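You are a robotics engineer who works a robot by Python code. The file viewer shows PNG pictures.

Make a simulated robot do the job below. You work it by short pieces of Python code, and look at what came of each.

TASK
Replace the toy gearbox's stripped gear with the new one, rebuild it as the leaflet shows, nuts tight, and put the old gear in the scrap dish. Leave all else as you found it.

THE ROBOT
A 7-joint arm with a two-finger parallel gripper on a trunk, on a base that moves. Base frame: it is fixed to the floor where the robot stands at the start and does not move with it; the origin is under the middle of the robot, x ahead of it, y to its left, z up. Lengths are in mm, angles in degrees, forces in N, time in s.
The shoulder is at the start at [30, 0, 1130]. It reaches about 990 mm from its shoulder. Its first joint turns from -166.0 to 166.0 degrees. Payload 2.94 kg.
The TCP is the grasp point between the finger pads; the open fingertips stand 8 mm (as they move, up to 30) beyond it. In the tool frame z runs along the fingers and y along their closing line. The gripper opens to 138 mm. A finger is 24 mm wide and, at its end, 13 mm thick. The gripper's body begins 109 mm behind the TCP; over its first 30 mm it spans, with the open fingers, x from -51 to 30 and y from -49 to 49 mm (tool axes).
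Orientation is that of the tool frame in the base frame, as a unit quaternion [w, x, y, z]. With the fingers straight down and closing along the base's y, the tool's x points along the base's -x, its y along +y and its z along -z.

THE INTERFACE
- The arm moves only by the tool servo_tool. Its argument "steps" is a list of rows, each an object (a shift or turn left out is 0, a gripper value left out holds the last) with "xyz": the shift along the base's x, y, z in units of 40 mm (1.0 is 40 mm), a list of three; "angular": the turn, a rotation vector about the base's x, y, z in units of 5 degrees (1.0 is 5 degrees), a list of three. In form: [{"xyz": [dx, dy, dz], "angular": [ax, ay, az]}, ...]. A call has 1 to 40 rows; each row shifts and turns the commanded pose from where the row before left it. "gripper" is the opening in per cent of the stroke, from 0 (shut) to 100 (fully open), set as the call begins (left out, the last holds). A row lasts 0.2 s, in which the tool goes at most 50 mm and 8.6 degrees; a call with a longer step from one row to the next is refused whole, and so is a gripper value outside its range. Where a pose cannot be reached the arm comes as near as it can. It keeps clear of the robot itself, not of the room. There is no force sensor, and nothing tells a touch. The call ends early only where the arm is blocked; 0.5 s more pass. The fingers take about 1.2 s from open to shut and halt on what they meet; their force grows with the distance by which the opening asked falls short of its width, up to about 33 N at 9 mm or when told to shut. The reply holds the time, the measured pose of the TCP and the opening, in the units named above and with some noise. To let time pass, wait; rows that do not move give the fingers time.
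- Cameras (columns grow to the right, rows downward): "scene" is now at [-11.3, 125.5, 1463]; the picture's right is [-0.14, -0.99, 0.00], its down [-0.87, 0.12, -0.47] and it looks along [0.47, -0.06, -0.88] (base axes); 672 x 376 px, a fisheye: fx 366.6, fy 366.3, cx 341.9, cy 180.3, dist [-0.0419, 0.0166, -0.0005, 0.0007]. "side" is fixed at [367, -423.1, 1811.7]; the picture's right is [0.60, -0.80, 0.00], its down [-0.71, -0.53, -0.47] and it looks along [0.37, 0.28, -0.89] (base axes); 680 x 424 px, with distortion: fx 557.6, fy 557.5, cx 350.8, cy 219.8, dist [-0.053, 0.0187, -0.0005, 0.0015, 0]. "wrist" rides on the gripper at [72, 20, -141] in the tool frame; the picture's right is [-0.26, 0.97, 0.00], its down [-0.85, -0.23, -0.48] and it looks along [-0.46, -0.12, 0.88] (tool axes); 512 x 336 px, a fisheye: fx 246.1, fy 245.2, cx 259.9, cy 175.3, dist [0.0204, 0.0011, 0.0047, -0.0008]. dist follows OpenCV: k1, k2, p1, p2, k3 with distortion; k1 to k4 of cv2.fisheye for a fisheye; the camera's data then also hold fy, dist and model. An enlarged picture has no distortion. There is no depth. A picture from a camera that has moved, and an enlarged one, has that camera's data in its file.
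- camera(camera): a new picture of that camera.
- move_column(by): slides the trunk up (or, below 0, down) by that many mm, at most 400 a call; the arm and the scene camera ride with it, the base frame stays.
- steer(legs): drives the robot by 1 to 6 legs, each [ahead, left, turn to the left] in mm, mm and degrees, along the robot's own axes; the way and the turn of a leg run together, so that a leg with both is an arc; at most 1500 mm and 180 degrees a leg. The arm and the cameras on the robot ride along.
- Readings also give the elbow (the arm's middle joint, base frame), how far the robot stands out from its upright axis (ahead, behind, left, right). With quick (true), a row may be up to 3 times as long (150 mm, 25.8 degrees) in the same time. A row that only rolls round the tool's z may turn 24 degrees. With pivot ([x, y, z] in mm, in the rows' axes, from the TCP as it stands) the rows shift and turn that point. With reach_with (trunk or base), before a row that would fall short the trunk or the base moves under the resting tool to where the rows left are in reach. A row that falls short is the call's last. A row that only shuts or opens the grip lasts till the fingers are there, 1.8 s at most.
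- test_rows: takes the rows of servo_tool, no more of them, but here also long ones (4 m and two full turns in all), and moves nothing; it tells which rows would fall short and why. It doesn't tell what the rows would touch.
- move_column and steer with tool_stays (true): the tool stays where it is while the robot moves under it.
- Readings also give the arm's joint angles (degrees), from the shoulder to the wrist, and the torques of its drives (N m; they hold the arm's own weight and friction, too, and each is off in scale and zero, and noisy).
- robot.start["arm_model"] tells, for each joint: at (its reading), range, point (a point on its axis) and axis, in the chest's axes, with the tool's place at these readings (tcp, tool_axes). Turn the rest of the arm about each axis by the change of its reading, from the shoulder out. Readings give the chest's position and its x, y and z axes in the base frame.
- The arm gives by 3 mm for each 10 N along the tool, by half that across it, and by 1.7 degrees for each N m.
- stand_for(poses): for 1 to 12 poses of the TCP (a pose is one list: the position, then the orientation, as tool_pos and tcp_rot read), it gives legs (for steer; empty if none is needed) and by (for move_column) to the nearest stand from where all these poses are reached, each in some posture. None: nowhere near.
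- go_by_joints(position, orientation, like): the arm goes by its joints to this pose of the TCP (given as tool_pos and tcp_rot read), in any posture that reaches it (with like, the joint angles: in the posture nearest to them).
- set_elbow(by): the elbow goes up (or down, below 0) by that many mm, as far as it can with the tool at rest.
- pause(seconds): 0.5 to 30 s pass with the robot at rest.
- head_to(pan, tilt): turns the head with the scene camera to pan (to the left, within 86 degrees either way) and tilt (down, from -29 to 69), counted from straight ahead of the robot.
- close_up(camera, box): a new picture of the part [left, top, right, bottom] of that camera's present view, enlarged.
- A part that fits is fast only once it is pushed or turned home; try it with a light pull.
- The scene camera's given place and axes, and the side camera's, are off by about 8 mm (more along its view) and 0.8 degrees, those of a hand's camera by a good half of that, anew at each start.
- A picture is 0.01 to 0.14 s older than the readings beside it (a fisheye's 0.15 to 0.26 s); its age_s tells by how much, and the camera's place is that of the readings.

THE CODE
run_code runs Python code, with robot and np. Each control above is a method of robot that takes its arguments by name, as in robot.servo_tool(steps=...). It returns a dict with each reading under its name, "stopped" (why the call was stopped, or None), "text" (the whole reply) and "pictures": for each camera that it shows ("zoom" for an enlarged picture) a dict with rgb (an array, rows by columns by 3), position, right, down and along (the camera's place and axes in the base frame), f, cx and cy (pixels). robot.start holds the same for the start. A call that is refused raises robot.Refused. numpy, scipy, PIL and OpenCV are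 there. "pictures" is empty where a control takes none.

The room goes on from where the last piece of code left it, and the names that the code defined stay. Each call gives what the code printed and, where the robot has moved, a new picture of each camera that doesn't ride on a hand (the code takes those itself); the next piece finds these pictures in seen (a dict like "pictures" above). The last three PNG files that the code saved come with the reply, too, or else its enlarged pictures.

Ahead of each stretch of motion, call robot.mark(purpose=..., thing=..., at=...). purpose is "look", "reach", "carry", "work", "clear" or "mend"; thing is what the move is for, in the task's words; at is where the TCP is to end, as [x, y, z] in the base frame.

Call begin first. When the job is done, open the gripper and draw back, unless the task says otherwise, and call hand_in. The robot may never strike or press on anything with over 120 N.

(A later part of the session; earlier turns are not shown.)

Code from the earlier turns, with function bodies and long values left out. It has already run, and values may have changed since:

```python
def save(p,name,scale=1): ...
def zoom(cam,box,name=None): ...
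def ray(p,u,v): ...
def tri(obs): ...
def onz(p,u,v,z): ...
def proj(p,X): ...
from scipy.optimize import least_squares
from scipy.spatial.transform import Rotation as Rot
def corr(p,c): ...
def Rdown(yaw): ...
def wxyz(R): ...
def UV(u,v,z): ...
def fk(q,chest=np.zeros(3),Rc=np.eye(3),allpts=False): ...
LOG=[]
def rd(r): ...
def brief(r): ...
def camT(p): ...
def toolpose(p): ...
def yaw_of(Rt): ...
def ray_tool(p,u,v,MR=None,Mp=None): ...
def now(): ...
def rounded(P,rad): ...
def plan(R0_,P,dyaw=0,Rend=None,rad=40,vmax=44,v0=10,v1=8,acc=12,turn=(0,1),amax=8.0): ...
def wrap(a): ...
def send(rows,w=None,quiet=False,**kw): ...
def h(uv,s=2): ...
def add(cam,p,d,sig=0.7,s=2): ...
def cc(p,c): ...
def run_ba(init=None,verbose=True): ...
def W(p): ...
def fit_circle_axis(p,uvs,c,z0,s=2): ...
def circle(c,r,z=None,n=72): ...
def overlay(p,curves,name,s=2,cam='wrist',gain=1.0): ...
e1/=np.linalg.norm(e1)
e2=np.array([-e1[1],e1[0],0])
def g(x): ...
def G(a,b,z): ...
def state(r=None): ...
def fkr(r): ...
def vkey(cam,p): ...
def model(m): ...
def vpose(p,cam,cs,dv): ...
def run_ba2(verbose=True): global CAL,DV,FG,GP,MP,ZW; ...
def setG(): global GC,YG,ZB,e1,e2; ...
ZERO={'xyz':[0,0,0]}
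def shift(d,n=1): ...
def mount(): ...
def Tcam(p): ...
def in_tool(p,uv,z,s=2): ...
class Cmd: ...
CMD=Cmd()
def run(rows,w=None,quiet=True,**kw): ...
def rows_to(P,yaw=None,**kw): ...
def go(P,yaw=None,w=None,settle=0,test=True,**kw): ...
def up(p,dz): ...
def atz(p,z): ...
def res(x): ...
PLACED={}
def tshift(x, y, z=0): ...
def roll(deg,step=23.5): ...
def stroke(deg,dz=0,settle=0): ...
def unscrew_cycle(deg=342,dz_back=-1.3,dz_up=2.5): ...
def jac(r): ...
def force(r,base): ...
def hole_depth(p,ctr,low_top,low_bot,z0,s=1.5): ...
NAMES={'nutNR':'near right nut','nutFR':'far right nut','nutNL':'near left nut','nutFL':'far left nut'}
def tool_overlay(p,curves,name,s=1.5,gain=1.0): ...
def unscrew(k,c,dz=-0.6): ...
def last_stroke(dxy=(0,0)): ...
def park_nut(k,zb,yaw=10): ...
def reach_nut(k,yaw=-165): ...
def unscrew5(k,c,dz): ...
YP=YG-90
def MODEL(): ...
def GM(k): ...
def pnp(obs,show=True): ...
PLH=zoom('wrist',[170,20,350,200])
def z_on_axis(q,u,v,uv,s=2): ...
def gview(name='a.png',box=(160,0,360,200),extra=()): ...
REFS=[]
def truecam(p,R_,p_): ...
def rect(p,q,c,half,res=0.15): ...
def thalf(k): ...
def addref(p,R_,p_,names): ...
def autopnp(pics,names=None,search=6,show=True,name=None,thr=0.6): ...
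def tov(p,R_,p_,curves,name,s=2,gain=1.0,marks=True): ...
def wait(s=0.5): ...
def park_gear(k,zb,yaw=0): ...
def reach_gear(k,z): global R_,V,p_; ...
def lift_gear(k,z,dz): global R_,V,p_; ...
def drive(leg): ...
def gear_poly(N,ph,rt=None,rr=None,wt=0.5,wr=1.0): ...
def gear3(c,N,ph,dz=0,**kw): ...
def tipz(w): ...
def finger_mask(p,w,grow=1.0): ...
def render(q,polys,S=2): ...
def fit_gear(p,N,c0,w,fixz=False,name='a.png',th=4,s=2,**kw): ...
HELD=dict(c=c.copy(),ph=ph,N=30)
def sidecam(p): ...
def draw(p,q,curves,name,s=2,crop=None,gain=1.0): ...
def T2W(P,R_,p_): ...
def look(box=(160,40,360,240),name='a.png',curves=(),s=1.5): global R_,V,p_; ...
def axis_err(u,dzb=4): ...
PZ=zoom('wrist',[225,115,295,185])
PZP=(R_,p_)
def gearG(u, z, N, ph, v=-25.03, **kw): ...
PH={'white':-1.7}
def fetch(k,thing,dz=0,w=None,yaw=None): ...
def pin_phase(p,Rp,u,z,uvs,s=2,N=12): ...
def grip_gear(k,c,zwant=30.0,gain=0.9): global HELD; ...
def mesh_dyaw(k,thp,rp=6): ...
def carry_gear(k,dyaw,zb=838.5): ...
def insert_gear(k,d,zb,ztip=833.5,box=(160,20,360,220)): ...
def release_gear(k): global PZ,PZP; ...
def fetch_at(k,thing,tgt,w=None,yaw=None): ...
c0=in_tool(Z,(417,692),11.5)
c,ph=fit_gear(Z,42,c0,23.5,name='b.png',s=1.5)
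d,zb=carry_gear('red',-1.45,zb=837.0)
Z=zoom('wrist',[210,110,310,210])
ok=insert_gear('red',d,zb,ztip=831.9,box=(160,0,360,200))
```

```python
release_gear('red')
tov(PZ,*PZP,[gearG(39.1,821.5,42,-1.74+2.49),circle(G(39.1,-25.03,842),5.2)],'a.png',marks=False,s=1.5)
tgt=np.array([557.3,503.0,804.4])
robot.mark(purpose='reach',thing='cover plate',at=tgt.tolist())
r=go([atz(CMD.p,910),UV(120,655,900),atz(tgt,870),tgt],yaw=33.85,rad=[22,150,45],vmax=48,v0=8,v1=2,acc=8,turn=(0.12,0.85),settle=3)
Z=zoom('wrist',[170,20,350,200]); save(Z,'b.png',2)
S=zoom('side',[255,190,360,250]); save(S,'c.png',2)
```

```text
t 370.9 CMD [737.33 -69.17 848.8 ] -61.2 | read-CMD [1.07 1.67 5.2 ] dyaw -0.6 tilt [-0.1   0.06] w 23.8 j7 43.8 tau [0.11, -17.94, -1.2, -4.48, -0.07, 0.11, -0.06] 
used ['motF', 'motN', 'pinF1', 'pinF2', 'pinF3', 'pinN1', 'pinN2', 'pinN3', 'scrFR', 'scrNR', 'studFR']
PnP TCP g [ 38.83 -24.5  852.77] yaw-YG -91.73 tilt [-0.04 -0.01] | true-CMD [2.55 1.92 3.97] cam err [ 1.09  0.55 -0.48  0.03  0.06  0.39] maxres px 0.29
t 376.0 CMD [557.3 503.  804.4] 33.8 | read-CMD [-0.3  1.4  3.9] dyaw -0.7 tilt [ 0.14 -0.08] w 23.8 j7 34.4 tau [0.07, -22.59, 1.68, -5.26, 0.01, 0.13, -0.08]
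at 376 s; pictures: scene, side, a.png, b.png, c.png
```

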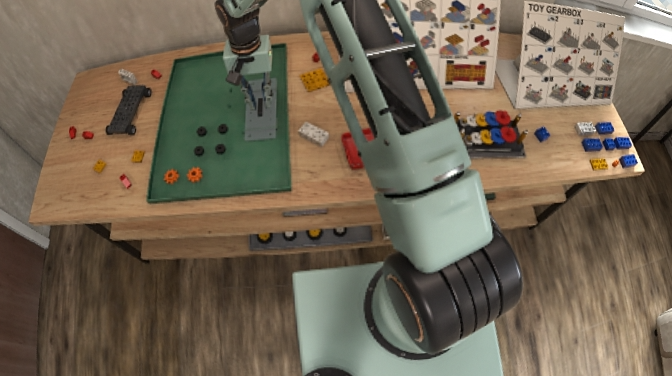

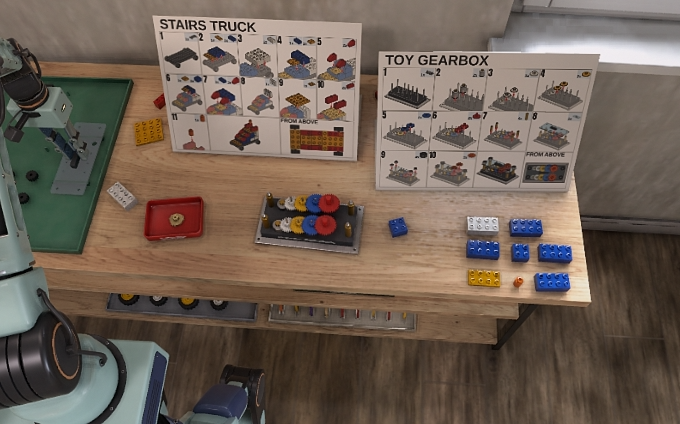

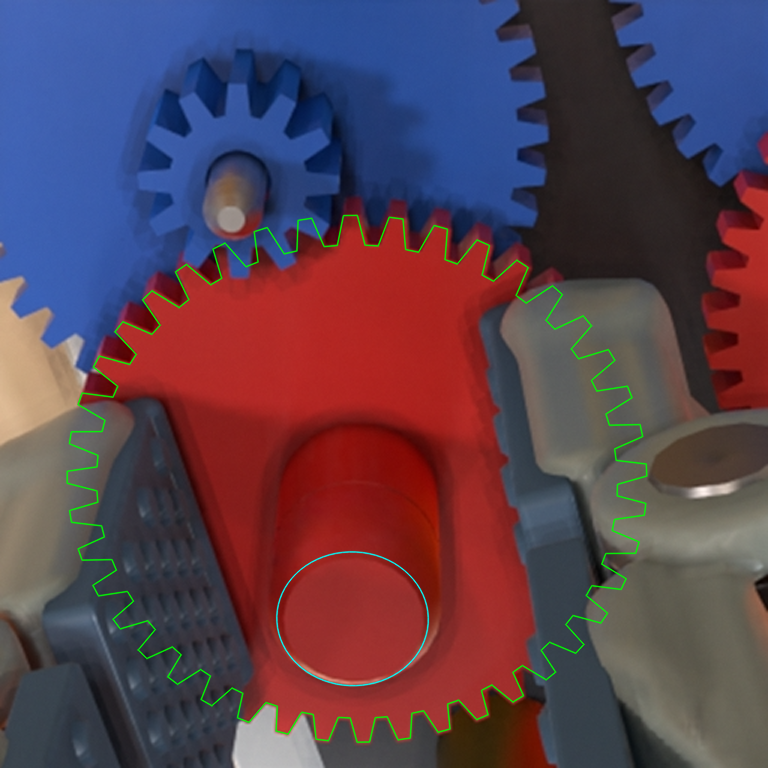

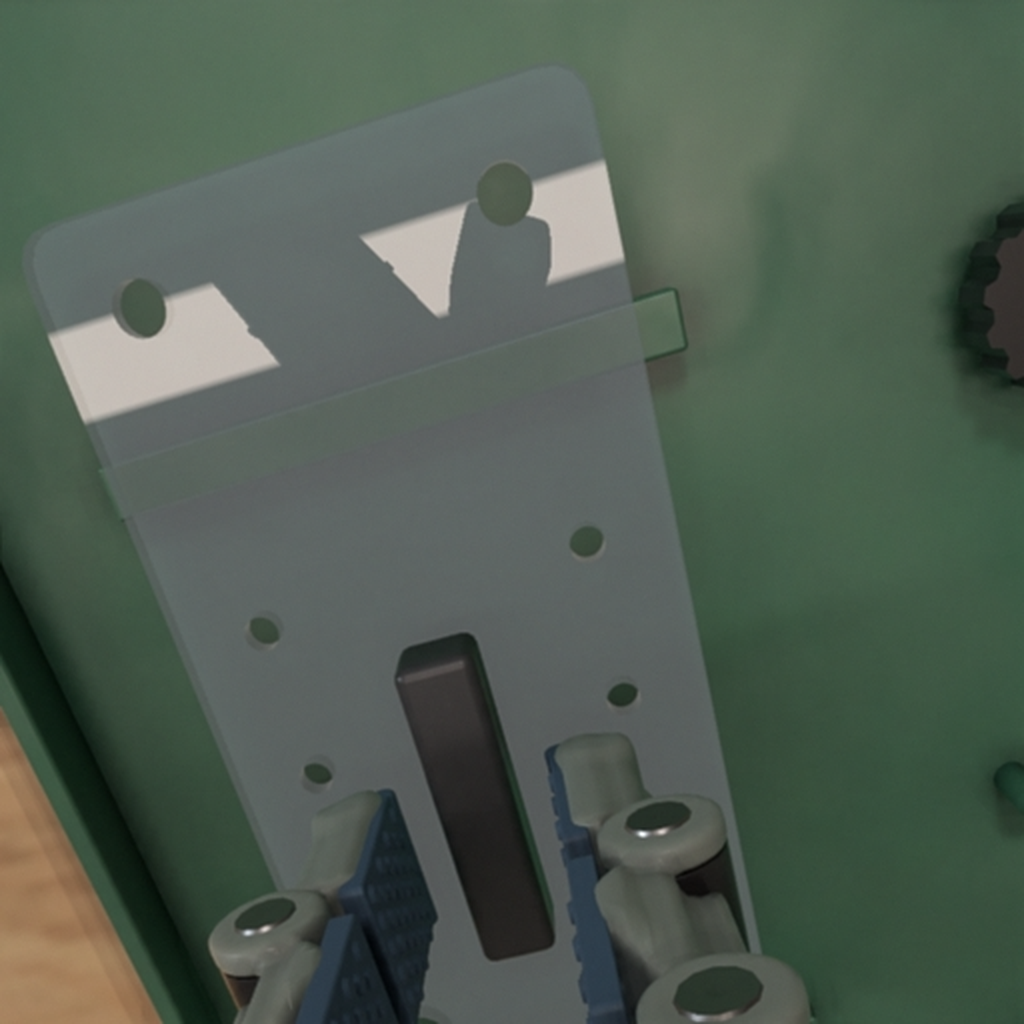

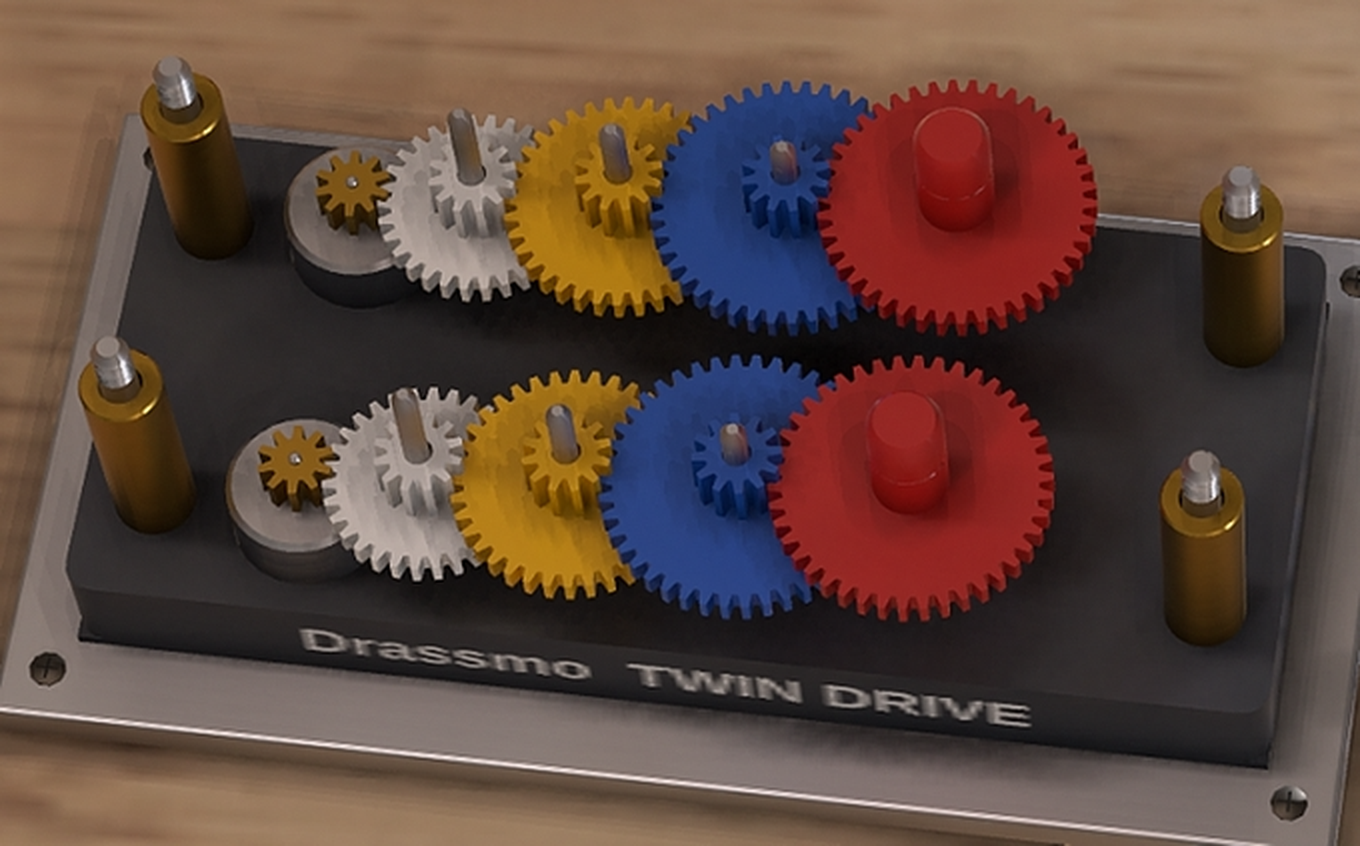

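```python
HOLE={'NL':(-84.11,-25.03),'FL':(-84.11,25.03),'N1':(-39,-25.03),'F1':(-39,25.03),'N2':(-15.04,-25.03),'F2':(-15.04,25.03),'NR':(84.11,-25.03),'FR':(84.11,25.03),'N3':(12,-25.03),'F3':(12,25.03),'N4':(39.1,-25.03),'F4':(39.1,25.03)}
def plate_pt(x,uv,dz=0):   # plate point in the tool frame; x = cx,cy,cz,rot(deg),tilt about y
    a=np.radians(x[3]); P=np.array([-uv[0],uv[1],dz]); P=Rot.from_euler('yz',[np.radians(x[4]),a]).apply(P); return P+x[:3]
def fit_plate(p,d,s=2,sig_t=0.2):
    q=Tcam(p)
    f=lambda x:np.r_[np.concatenate([(proj(q,plate_pt(x,HOLE[k]))-h(uv,s))/.4 for k,uv in d.items()]),x[4]/sig_t]
    s_=least_squares(f,[0,0,33,0,0]); print('plate in tool',s_.x,'maxres',round(abs(s_.fun[:-1]).max()*.4,2)); return s_.x
fit_plate(PLH,{'NL':(138,304),'FL':(498,187),'N1':(259,629),'F1':(581,540),'N2':(312,773),'F2':(617,694)})
xp=fit_plate(Z,{'NL':(140,308),'FL':(504,194),'N1':(264,632),'F1':(587,543),'N2':(319,776),'F2':(623,696)})
b=r['joint torques']
r=run([ZERO,ZERO],w=0); print('F',force(r,b))
Z=zoom('wrist',[170,20,350,200]); save(Z,'a.png',2)
```

```text
plate in tool [ 0.92  0.02 34.75  0.23 -0.22] maxres 1.08
plate in tool [ 0.23  0.75 34.76  0.08  0.07] maxres 0.69
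t 377.0 CMD [557.3 503.  804.4] 33.8 | read-CMD [-0.3  1.4  3.8] dyaw -0.7 tilt [ 0.14 -0.08] w 11.9 j7 34.4 tau [-0.23, -22.2, 1.67, -5.71, 0.09, 0.12, -0.04] 
F [-0.16  0.44 -0.25 -0.05  0.   -0.04]
at 377 s; pictures: scene, side, a.png
```

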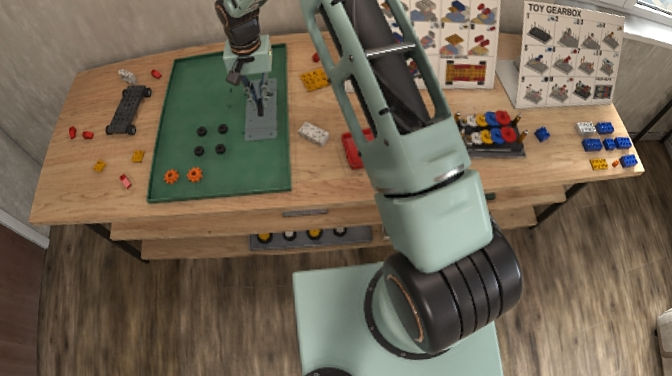

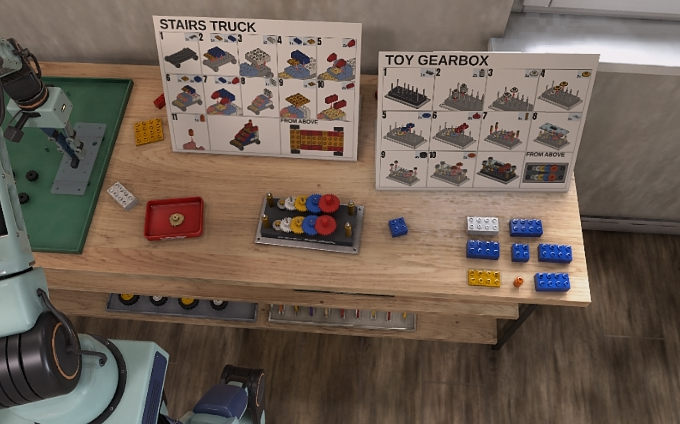

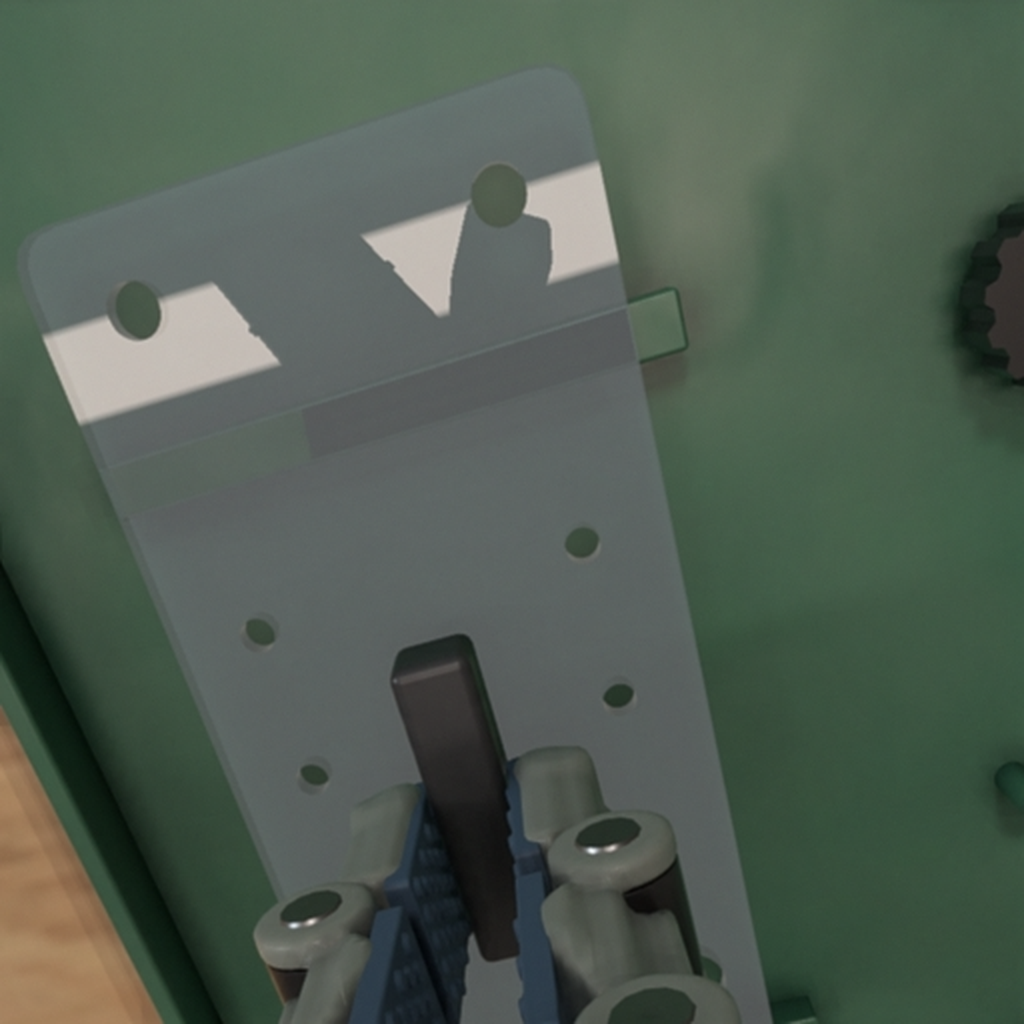

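```python
XP=fit_plate(Z,{'NL':(135,310),'FL':(499,195),'N1':(259,633),'F1':(582,544),'N2':(314,777),'F2':(619,697)})
ERR=np.array([2.4,1.4,4.0])
tgt=G(0.1,0,885.2)-ERR
robot.mark(purpose='carry',thing='cover plate',at=atz(tgt,865).tolist())
r=go([atz(CMD.p,880),UV(120,655,915),atz(tgt,925),tgt],yaw=YP+0.35,rad=[45,150,22],vmax=44,v0=6,v1=2,acc=7,turn=(0.15,0.8),settle=4)
V=zoom('wrist',[160,0,360,200]); V2=zoom('wrist',[200,150,340,290]); R_,p_=autopnp([V,V2],thr=0.5)
def plate_world(k,dz=0): return T2W(plate_pt(XP,HOLE[k],dz),R_,p_)[0]
def plate_err():
    E={k:g(plate_world(k,4))-np.r_[HOLE[k],0] for k in ('NL','FL','NR','FR','N4','F4')}; print({k:v.round(2).tolist() for k,v in E.items()})
    m=np.mean([E[k] for k in ('NL','FL','NR','FR')],0); rot=np.degrees(((E['NR'][1]+E['FR'][1])-(E['NL'][1]+E['FL'][1]))/2/168.2)
    print('centre err',m,'rot',round(rot,2)); return -m[0]*e1-m[1]*e2,-rot,m[2]
d,dr,zb=plate_err()
tov(V,R_,p_,[circle(plate_world(k),3.6 if k[1] in 'LR' else 2.5) for k in ('NL','FL','N1','F1','N2','F2')],'a.png')
S=zoom('side',[250,180,370,250]); save(S,'b.png',2)
```

```text
plate in tool [ 0.28  0.04 34.65  0.08  0.06] maxres 0.46
t 382.5 CMD [739.1  -22.86 881.2 ] -59.4 | read-CMD [-0.    2.66  3.7 ] dyaw -0.5 tilt [-0.16 -0.04] w 11.9 j7 49.3 tau [-0.33, -18.12, -1.27, -5.38, 0.06, 0.14, -0.09] 
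used ['baseFL', 'baseNL', 'knot', 'motN', 'pinF1', 'pinF2', 'pinN1', 'pinN2', 'scrFL', 'scrFR', 'scrNL', 'studFL', 'studNL', 'scrFR']
PnP TCP g [ -1.14  -0.62 885.34] yaw-YG -89.96 tilt [-0.13  0.02] | true-CMD [1.24 2.15 4.14] cam err [ 1.42 -0.92  0.45  0.09  0.12  0.19] maxres px 1.05
{'NL': [-1.49, -0.59, 846.93], 'FL': [-1.45, -0.59, 846.84], 'NR': [-1.49, -0.72, 846.53], 'FR': [-1.45, -0.72, 846.43], 'N4': [-1.49, -0.69, 846.64], 'F4': [-1.45, -0.69, 846.54]}
centre err [ -1.47  -0.66 846.68] rot -0.04
at 383 s; pictures: scene, side, a.png, b.png
```

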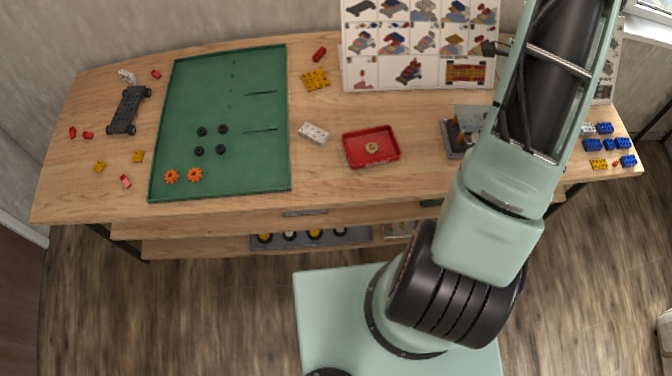

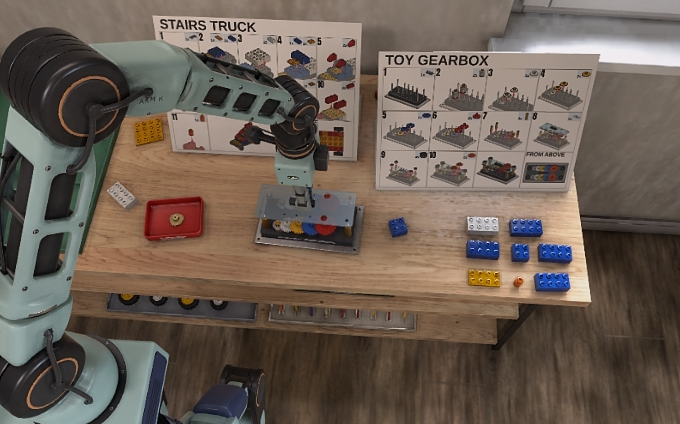

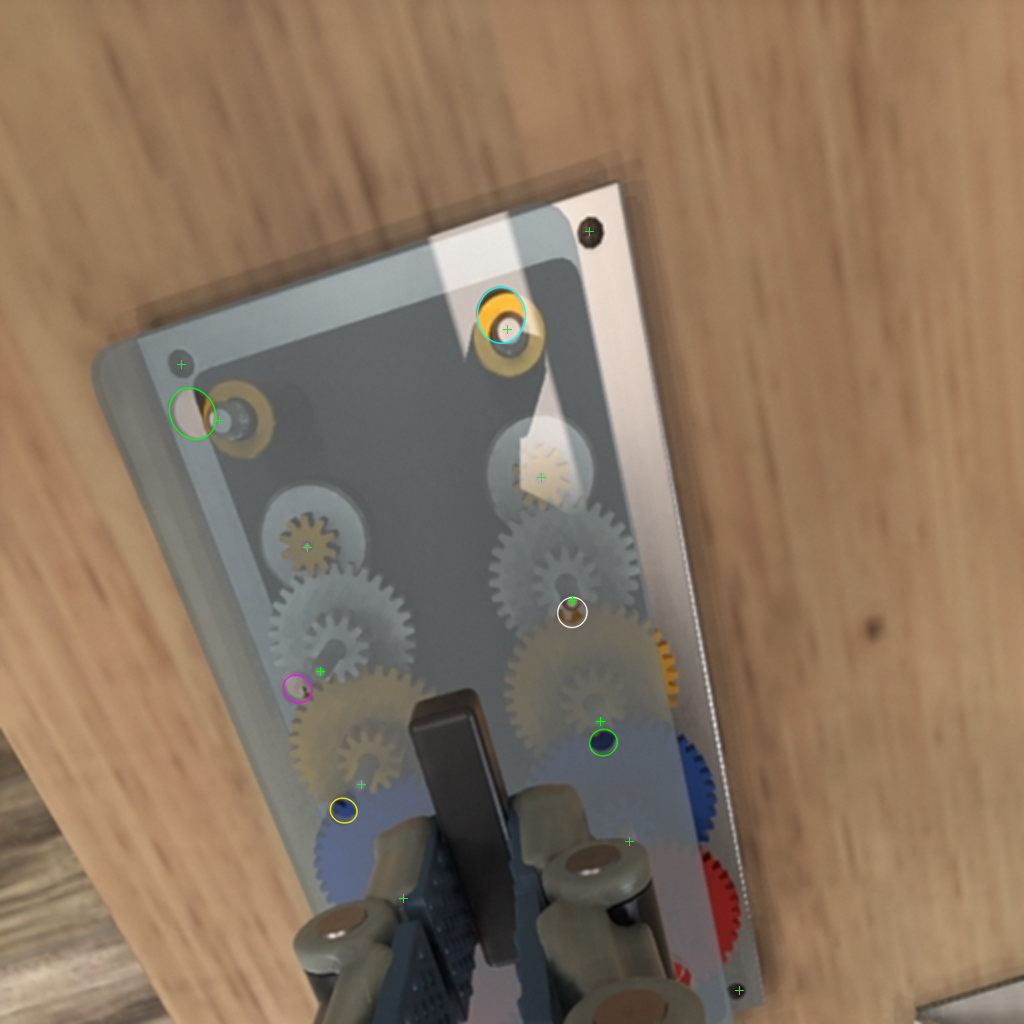

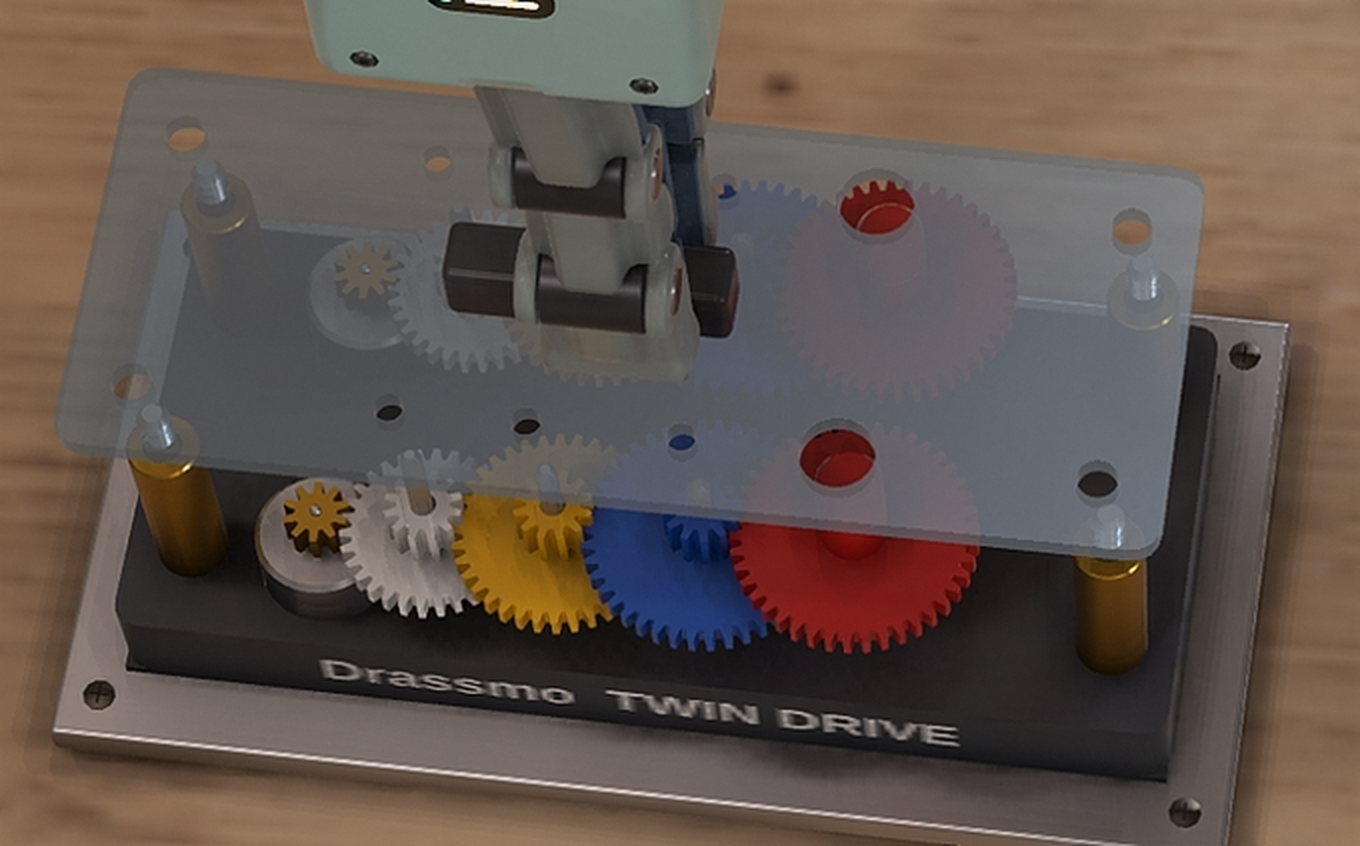

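```python
robot.mark(purpose='carry',thing='cover plate',at=[float(CMD.p[0]+d[0]),float(CMD.p[1]+d[1]),861.0])
r=run(shift(0.85*d+[0,0,-2.2],2)+[ZERO]*3)
V=zoom('wrist',[160,0,360,200],'a.png');V2=zoom('wrist',[200,150,340,290],'b.png');R_,p_=autopnp([V,V2],thr=0.5); d,dr,zb=plate_err(); print(d,dr,zb)
```

```text
t 383.6 CMD [740.21 -23.66 879.  ] -59.4 | read-CMD [1.19 0.96 4.4 ] dyaw -0.5 tilt [-0.16 -0.04] w 11.9 j7 49.1 tau [-0.17, -18.9, -1.09, -4.97, 0.04, 0.05, -0.04] 
used ['baseFL', 'baseNL', 'knot', 'motN', 'pinF1', 'pinF2', 'pinF3', 'pinN1', 'pinN2', 'scrFL', 'scrFR', 'scrNL', 'studFL', 'studNL', 'pinF3', 'scrFR']
PnP TCP g [  1.08  -0.08 883.24] yaw-YG -90.01 tilt [-0.08  0.07] | true-CMD [1.71 1.31 4.24] cam err [ 1.57  0.51 -0.27  0.22  0.15  0.11] maxres px 1.66
{'NL': [0.69, 0.07, 844.83], 'FL': [0.77, 0.07, 844.8], 'NR': [0.69, -0.2, 844.36], 'FR': [0.77, -0.2, 844.34], 'N4': [0.69, -0.13, 844.49], 'F4': [0.77, -0.13, 844.46]}
centre err [  0.73  -0.07 844.58] rot -0.09
[-0.31  0.66  0.  ] 0.09197301110899112 844.5825000000001
at 384 s; pictures: scene, side, a.png, b.png
```

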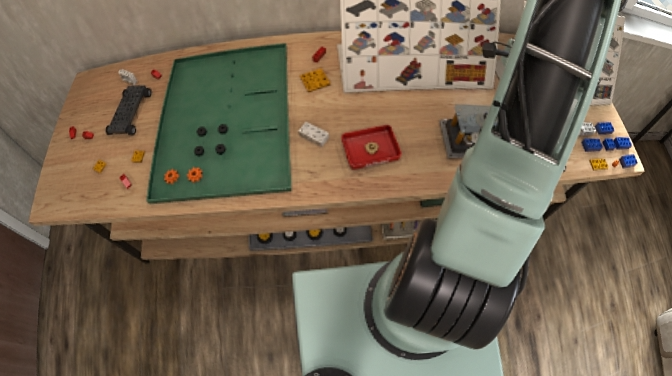

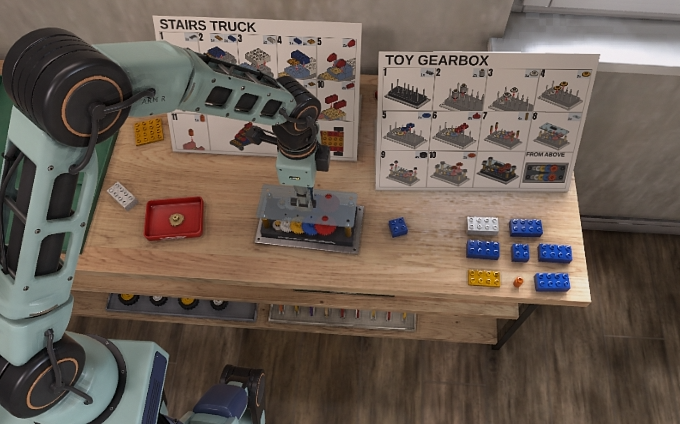

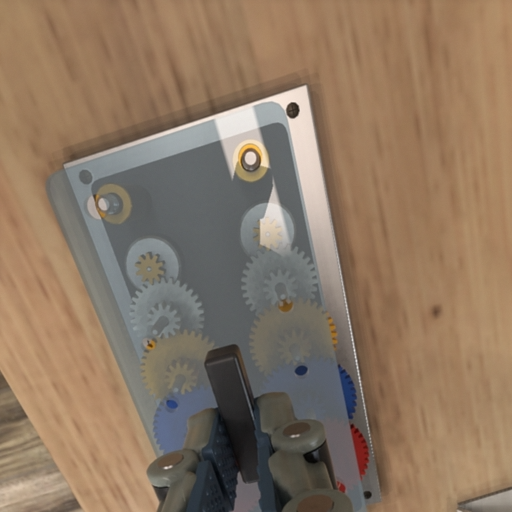

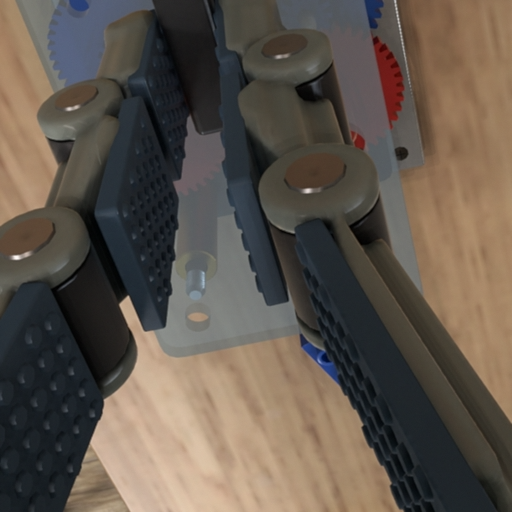

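```python
B0=np.mean([LOG[-1]['joint torques'],LOG[-2]['joint torques']],0)
r=run(shift(0.6*d+[0,0,-1.8],1)+shift([0,0,-6.0],3)+[ZERO]*3)
print(force(r,B0).round(1))
V=zoom('wrist',[160,0,360,200],'a.png');V2=zoom('wrist',[200,150,340,290],'b.png');R_,p_=autopnp([V,V2],thr=0.5); d,dr,zb=plate_err(); print(d,dr,zb)
```

```text
t 385.1 CMD [740.03 -23.26 871.2 ] -59.4 | read-CMD [0.17 0.86 5.  ] dyaw -0.5 tilt [-0.16 -0.04] w 11.9 j7 48.9 tau [-0.2, -18.97, -1.1, -5.42, 0.04, 0.12, -0.01] 
[-0.1  0.   1.  -0.   0.  -0. ]
used ['baseFL', 'baseNL', 'knot', 'motN', 'pinF1', 'pinN1', 'pinN2', 'scrFL', 'scrFR', 'scrNL', 'studFL', 'studNL', 'scrFR']
PnP TCP g [  1.01  -0.77 875.93] yaw-YG -89.95 tilt [-0.1   0.06] | true-CMD [1.27 0.63 4.73] cam err [1.49 0.61 0.08 0.03 0.07 0.26] maxres px 0.96
{'NL': [0.65, -0.72, 837.53], 'FL': [0.68, -0.72, 837.49], 'NR': [0.65, -0.81, 837.07], 'FR': [0.68, -0.81, 837.02], 'N4': [0.65, -0.79, 837.19], 'F4': [0.68, -0.79, 837.15]}
centre err [  0.67  -0.77 837.28] rot -0.03
[0.33 0.96 0.  ] 0.030657670369663506 837.2775
at 385 s; pictures: scene, side, a.png, b.png
```

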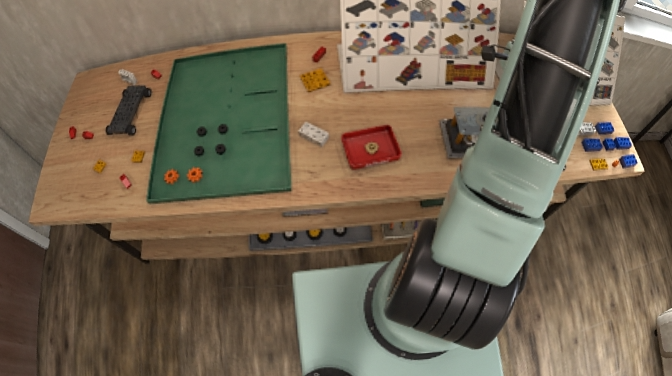

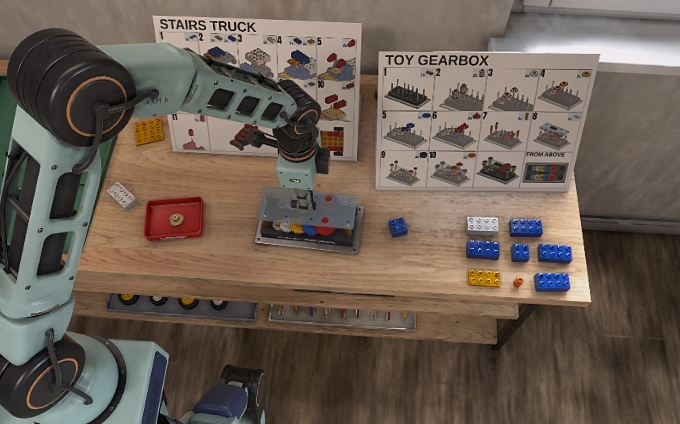

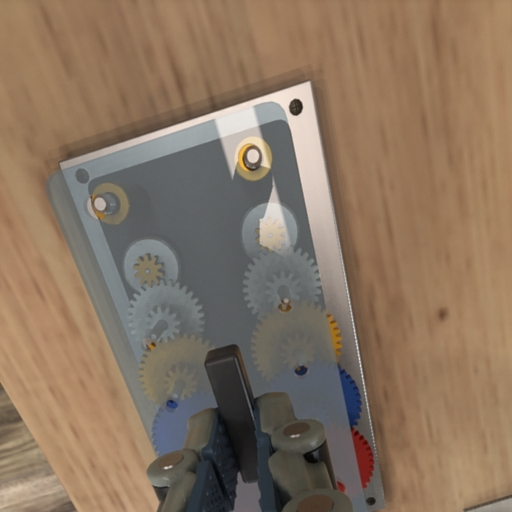

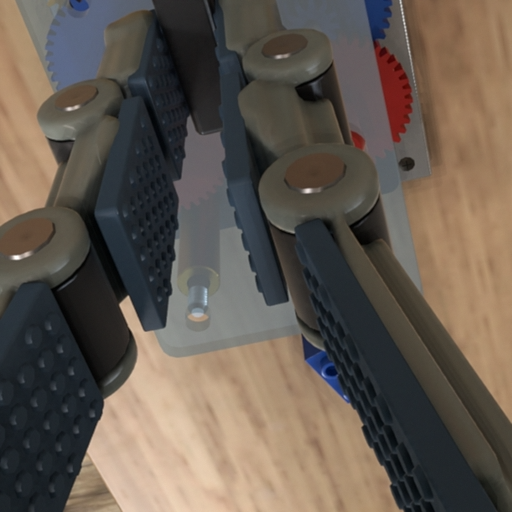

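```python
r=run(shift(0.7*d+[0,0,-1.8],1)+shift([0,0,-5.4],3)+[ZERO]*3)
print(force(r,B0).round(1))
V=zoom('wrist',[160,0,360,200],'a.png');V2=zoom('wrist',[200,150,340,290],'b.png');R_,p_=autopnp([V,V2],thr=0.45); d,dr,zb=plate_err(); print(d,dr,zb)
```

```text
t 386.6 CMD [740.25 -22.59 864.  ] -59.4 | read-CMD [0.25 1.99 5.1 ] dyaw -0.7 tilt [0. 0.] w 11.9 j7 49.0 tau [-0.82, -18.41, -0.74, -5.94, 0.08, -0.11, -0.1] 
[ 1.1  0.7 -0.3 -0.1  0.   0. ]
used ['baseFL', 'baseNL', 'knot', 'motN', 'pinF1', 'pinF2', 'pinN1', 'pinN2', 'scrFL', 'scrNL', 'studFL', 'studNL']
PnP TCP g [ -0.13   0.34 868.79] yaw-YG -90.01 tilt [-0.1  -0.06] | true-CMD [1.43 1.5  4.79] cam err [ 1.15  0.75 -0.64  0.06  0.03  0.26] maxres px 0.95
{'NL': [-0.45, 0.44, 830.27], 'FL': [-0.37, 0.44, 830.17], 'NR': [-0.45, 0.17, 830.1], 'FR': [-0.37, 0.17, 830.0], 'N4': [-0.45, 0.24, 830.14], 'F4': [-0.37, 0.24, 830.04]}
centre err [ -0.41   0.3  830.13] rot -0.09
[-0.06 -0.51  0.  ] 0.09197301110899052 830.135
at 387 s; pictures: scene, side, a.png, b.png
```

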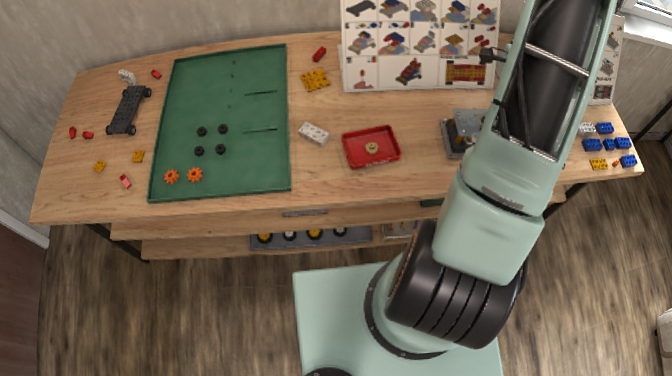

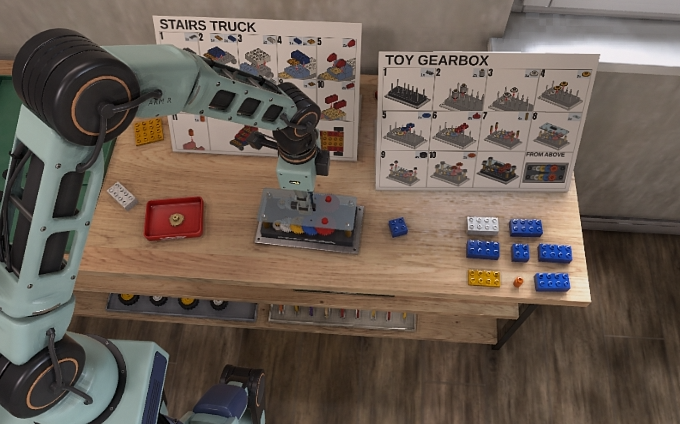

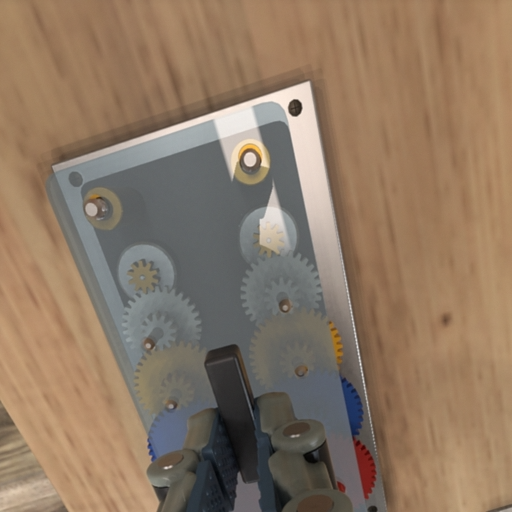

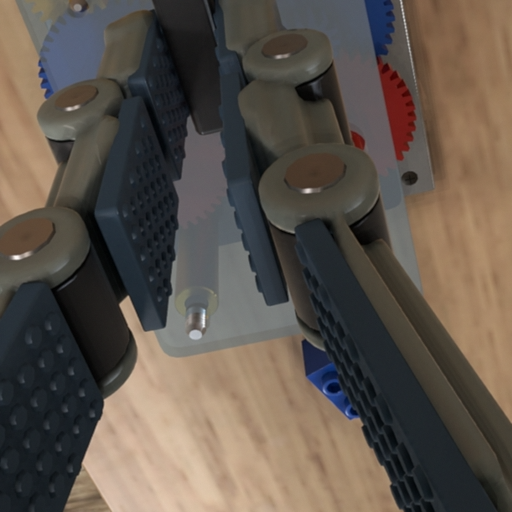

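```python
r=run(shift([0,-0.2,-5.0],3)+[ZERO]*3)
print(force(r,B0).round(1))
V=zoom('wrist',[160,0,360,200],'a.png');V2=zoom('wrist',[200,150,340,290],'b.png');R_,p_=autopnp([V,V2],thr=0.45); d,dr,zb=plate_err(); print(d,dr,zb)
print(PLACED); print(NAMES)
```

```text
t 388.1 CMD [740.25 -22.79 859.  ] -59.4 | read-CMD [0.45 0.89 5.2 ] dyaw -0.5 tilt [ 0.1  -0.06] w 11.9 j7 48.9 tau [-0.92, -17.16, -0.96, -4.63, -0.05, -0.17, 0.03] 
[ 0.8  0.5 -3.5 -0.2 -0.  -0.1]
used ['baseFL', 'baseNL', 'knot', 'motN', 'pinF1', 'pinF2', 'pinN1', 'pinN2', 'scrFL', 'scrNL', 'studFL', 'studNL', 'pinN2', 'scrFR']
PnP TCP g [ -0.04   0.25 864.4 ] yaw-YG -89.95 tilt [-0.13 -0.03] | true-CMD [1.39 1.58 5.4 ] cam err [ 1.42 -0.44 -0.31  0.03  0.21  0.22] maxres px 0.93
{'NL': [-0.36, 0.24, 825.94], 'FL': [-0.34, 0.24, 825.83], 'NR': [-0.36, 0.16, 825.66], 'FR': [-0.34, 0.16, 825.55], 'N4': [-0.36, 0.18, 825.74], 'F4': [-0.34, 0.18, 825.63]}
centre err [ -0.35   0.2  825.74] rot -0.03
[ 0.  -0.4  0. ] 0.027251262550812068 825.7449999999999
{'sprN': (array([328.27, 541.08, 794.4 ]), np.float64(75.0)), 'sprF': (array([292.86, 595.59, 796.  ]), np.float64(20.000000000000007)), 'nutNR': (array([412.94, 524.53, 798.3 ]), np.float64(9.99999999999976)), 'nutFR': (array([382.99, 570.65, 797.3 ]), np.float64(9.999999999999822)), 'nutNL': (array([459.91, 555.03, 797.7 ]), np.float64(19.999999999999783)), 'nutFL': (array([429.95, 601.15, 797.6 ]), np.float64(19.99999999999971)), 'plate': (array([556.99, 504.32, 807.6 ]), np.float64(33.54999999999971)), 'red': (array([359.81, 488.83, 800.5 ]), np.float64(-3.12194714524594e-13)), 'blue': (array([390.31, 441.86, 796.  ]), np.float64(-3.1541436129600697e-13)), 'yellow': (array([421.9 , 393.22, 795.5 ]), np.float64(-2.9110047705671604e-13))}
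{'nutNR': 'near right nut', 'nutFR': 'far right nut', 'nutNL': 'near left nut', 'nutFL': 'far left nut'}
at 388 s; pictures: scene, side, a.png, b.png
```

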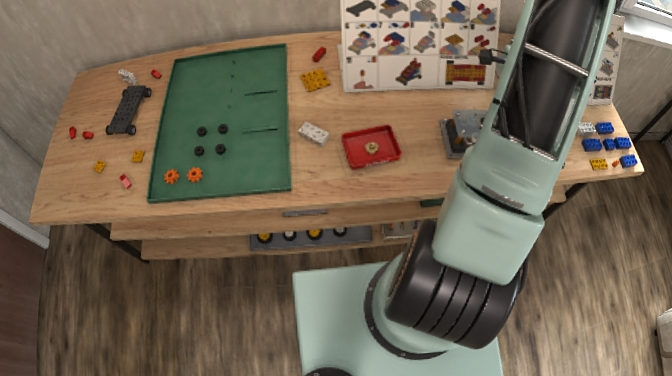

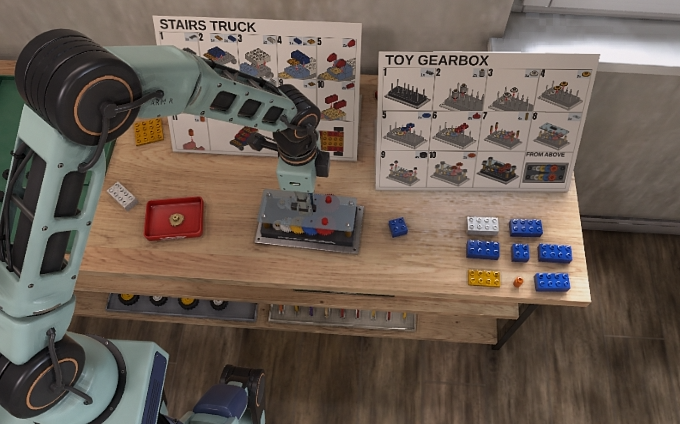

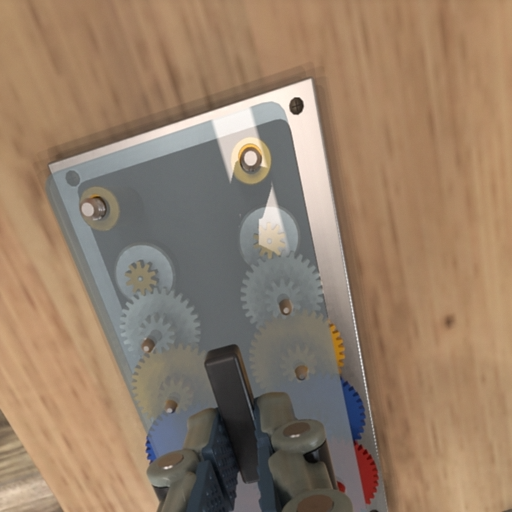

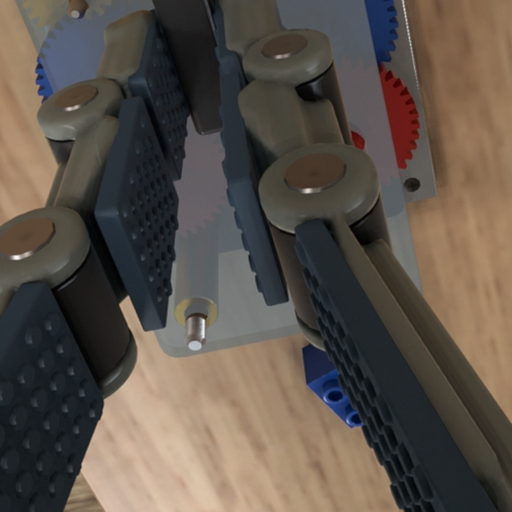

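```python
robot.mark(purpose='clear',thing='cover plate',at=list(map(float,up(CMD.p,26))))
r=run([ZERO]*2+shift([0,0,4],1)+shift([0,0,22],2)+[ZERO]*1,w=22)
V=zoom('wrist',[160,0,360,200],'a.png');V2=zoom('wrist',[200,150,340,290],'b.png')
for rp,rq,rn in REFS: print(g(rq['position']).round(0),rn)
print({k:g(GM(k)).round(2).tolist() for k in MODEL()})
```

```text
t 389.7 CMD [740.25 -22.79 885.  ] -59.4 | read-CMD [0.05 1.59 4.9 ] dyaw -0.5 tilt [ 0.2  -0.11] w 22.0 j7 49.3 tau [-0.28, -18.37, -1.33, -4.96, -0.07, 0.17, -0.09] 
[-35.   2. 991.] ['pinN1', 'pinN2', 'pinN3', 'pinF1', 'pinF2', 'pinF3', 'motN', 'motF', 'scrNL', 'baseNL', 'scrFR']
[-36.  -2. 992.] ['pinN1', 'pinN2', 'pinN3', 'pinF1', 'pinF2', 'pinF3', 'motN', 'motF', 'scrNL', 'baseNL', 'scrFR', 'scrNR']
[ -34.   -1. 1023.] ['pinN1', 'pinN2', 'pinN3', 'pinF1', 'pinF2', 'pinF3', 'motN', 'motF', 'scrNL', 'baseNL', 'scrFR', 'studNL', 'studFR', 'knot']
[-63.  -1. 985.] ['pinN1', 'pinN2', 'pinN3', 'pinF1', 'pinF2', 'pinF3', 'motN', 'motF', 'scrNL', 'baseNL', 'scrFL', 'baseFL', 'studNL', 'studFL']
[-89.  -0. 980.] ['pinN1', 'pinN2', 'pinN3', 'pinF1', 'pinF2', 'pinF3', 'motN', 'motF', 'scrNL', 'baseNL', 'scrFL', 'baseFL', 'studNL', 'studFL']
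[-115.   -1.  975.] ['pinN1', 'pinF1', 'pinF2', 'motN', 'motF', 'scrNL', 'baseNL', 'scrFL', 'baseFL', 'studNL', 'studFL']
[-115.   -2. 1018.] ['pinF1', 'pinF2', 'pinF3', 'motN', 'motF', 'scrNL', 'baseNL', 'scrFL', 'baseFL', 'studNL', 'studFL']
[-115.   -0. 1012.] ['pinF1', 'pinF2', 'pinF3', 'motN', 'motF', 'scrNL', 'baseNL', 'scrFL', 'baseFL', 'studNL', 'studFL']
{'nutNL': [-84.11, -25.03, 845.02], 'scrNL': [-100.12, -47.58, 767.68], 'baseNL': [-107.35, -55.38, 767.68], 'nutNR': [84.11, -25.03, 845.02], 'scrNR': [100.12, -47.58, 767.68], 'baseNR': [107.35, -55.38, 767.68], 'pinN1': [-38.99, -25.03, 833.48], 'pinN2': [-15.04, -25.03, 833.48], 'pinN3': [12.03, -25.03, 833.48], 'sprN': [39.11, -25.03, 844.26], 'motN': [-58.97, -25.03, 807.75], 'nutFL': [-84.11, 25.03, 845.02], 'scrFL': [-100.12, 47.58, 767.68], 'baseFL': [-107.35, 55.38, 767.68], 'nutFR': [84.11, 25.03, 845.02], 'scrFR': [100.12, 47.58, 767.68], 'baseFR': [107.35, 55.38, 767.68], 'pinF1': [-38.99, 25.03, 833.48], 'pinF2': [-15.04, 25.03, 833.48], 'pinF3': [12.03, 25.03, 833.48], 'sprF': [39.11, 25.03, 844.26], 'motF': [-58.97, 25.03, 807.75], 'knot': [3.67, 100.88, 758.26], 'studNL': [-84.11, -25.03, 839.32], 'studNR': [84.11, -25.03, 839.32], 'studFL': [-84.11, 25.03, 839.32], 'studFR': [84.11, 25.03, 839.32]}
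at 390 s; pictures: scene, side, a.png, b.png
```

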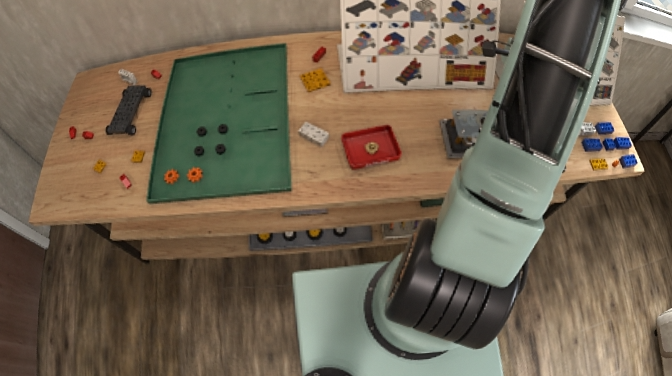

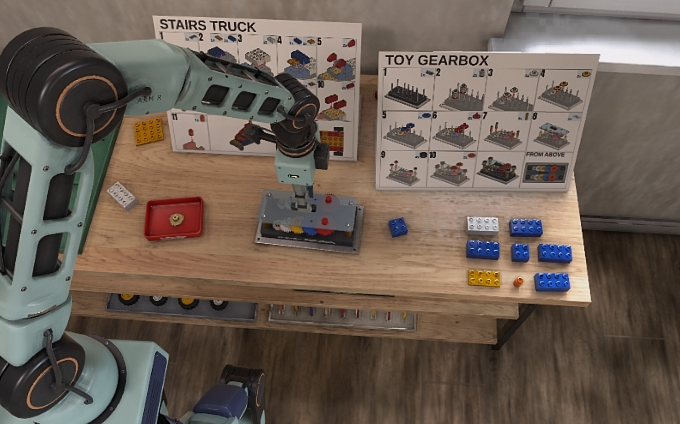

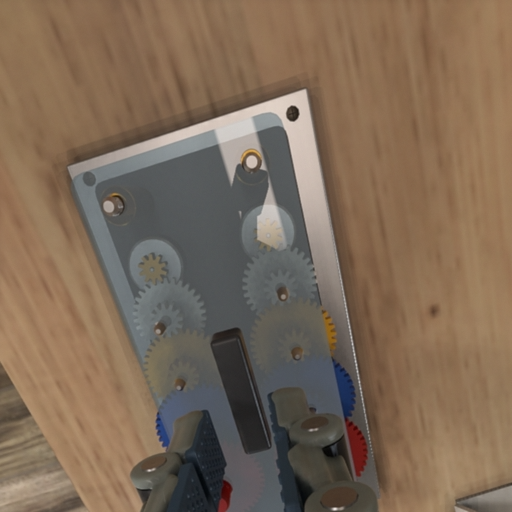

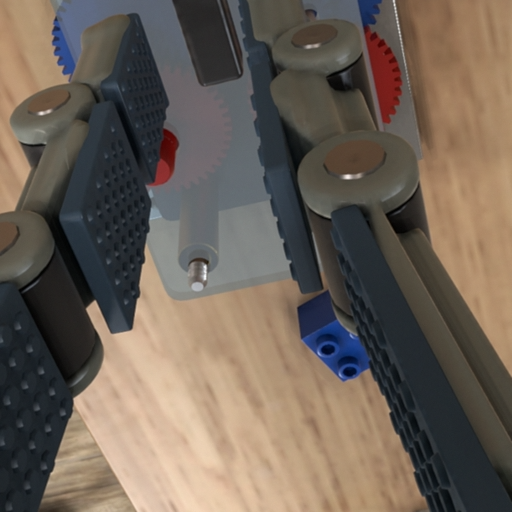

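```python
R_,p_=autopnp([V,V2],thr=0.45)
Z=zoom('wrist',[185,45,285,145],'a.png')
S=zoom('side',[250,170,370,270],'b.png')
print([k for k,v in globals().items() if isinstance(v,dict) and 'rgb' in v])
```

```text
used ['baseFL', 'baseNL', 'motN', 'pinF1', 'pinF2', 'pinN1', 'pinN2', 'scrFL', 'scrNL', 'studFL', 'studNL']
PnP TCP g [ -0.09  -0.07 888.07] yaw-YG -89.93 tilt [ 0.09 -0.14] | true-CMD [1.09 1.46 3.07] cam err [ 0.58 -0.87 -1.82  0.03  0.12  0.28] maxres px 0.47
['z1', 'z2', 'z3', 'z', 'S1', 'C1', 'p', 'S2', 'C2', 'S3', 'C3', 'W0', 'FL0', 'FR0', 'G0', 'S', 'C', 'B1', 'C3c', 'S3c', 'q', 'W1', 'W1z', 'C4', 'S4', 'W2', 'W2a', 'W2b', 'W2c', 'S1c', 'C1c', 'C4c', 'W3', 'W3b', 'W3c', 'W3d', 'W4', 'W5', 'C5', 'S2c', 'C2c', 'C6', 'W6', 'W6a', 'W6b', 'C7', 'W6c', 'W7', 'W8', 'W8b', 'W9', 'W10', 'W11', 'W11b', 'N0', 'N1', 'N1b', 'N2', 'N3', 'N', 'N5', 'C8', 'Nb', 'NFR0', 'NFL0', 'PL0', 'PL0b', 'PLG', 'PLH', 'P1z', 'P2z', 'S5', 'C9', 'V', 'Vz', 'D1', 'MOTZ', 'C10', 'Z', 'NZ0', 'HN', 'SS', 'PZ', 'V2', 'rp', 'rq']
at 390 s; pictures: a.png, b.png
```

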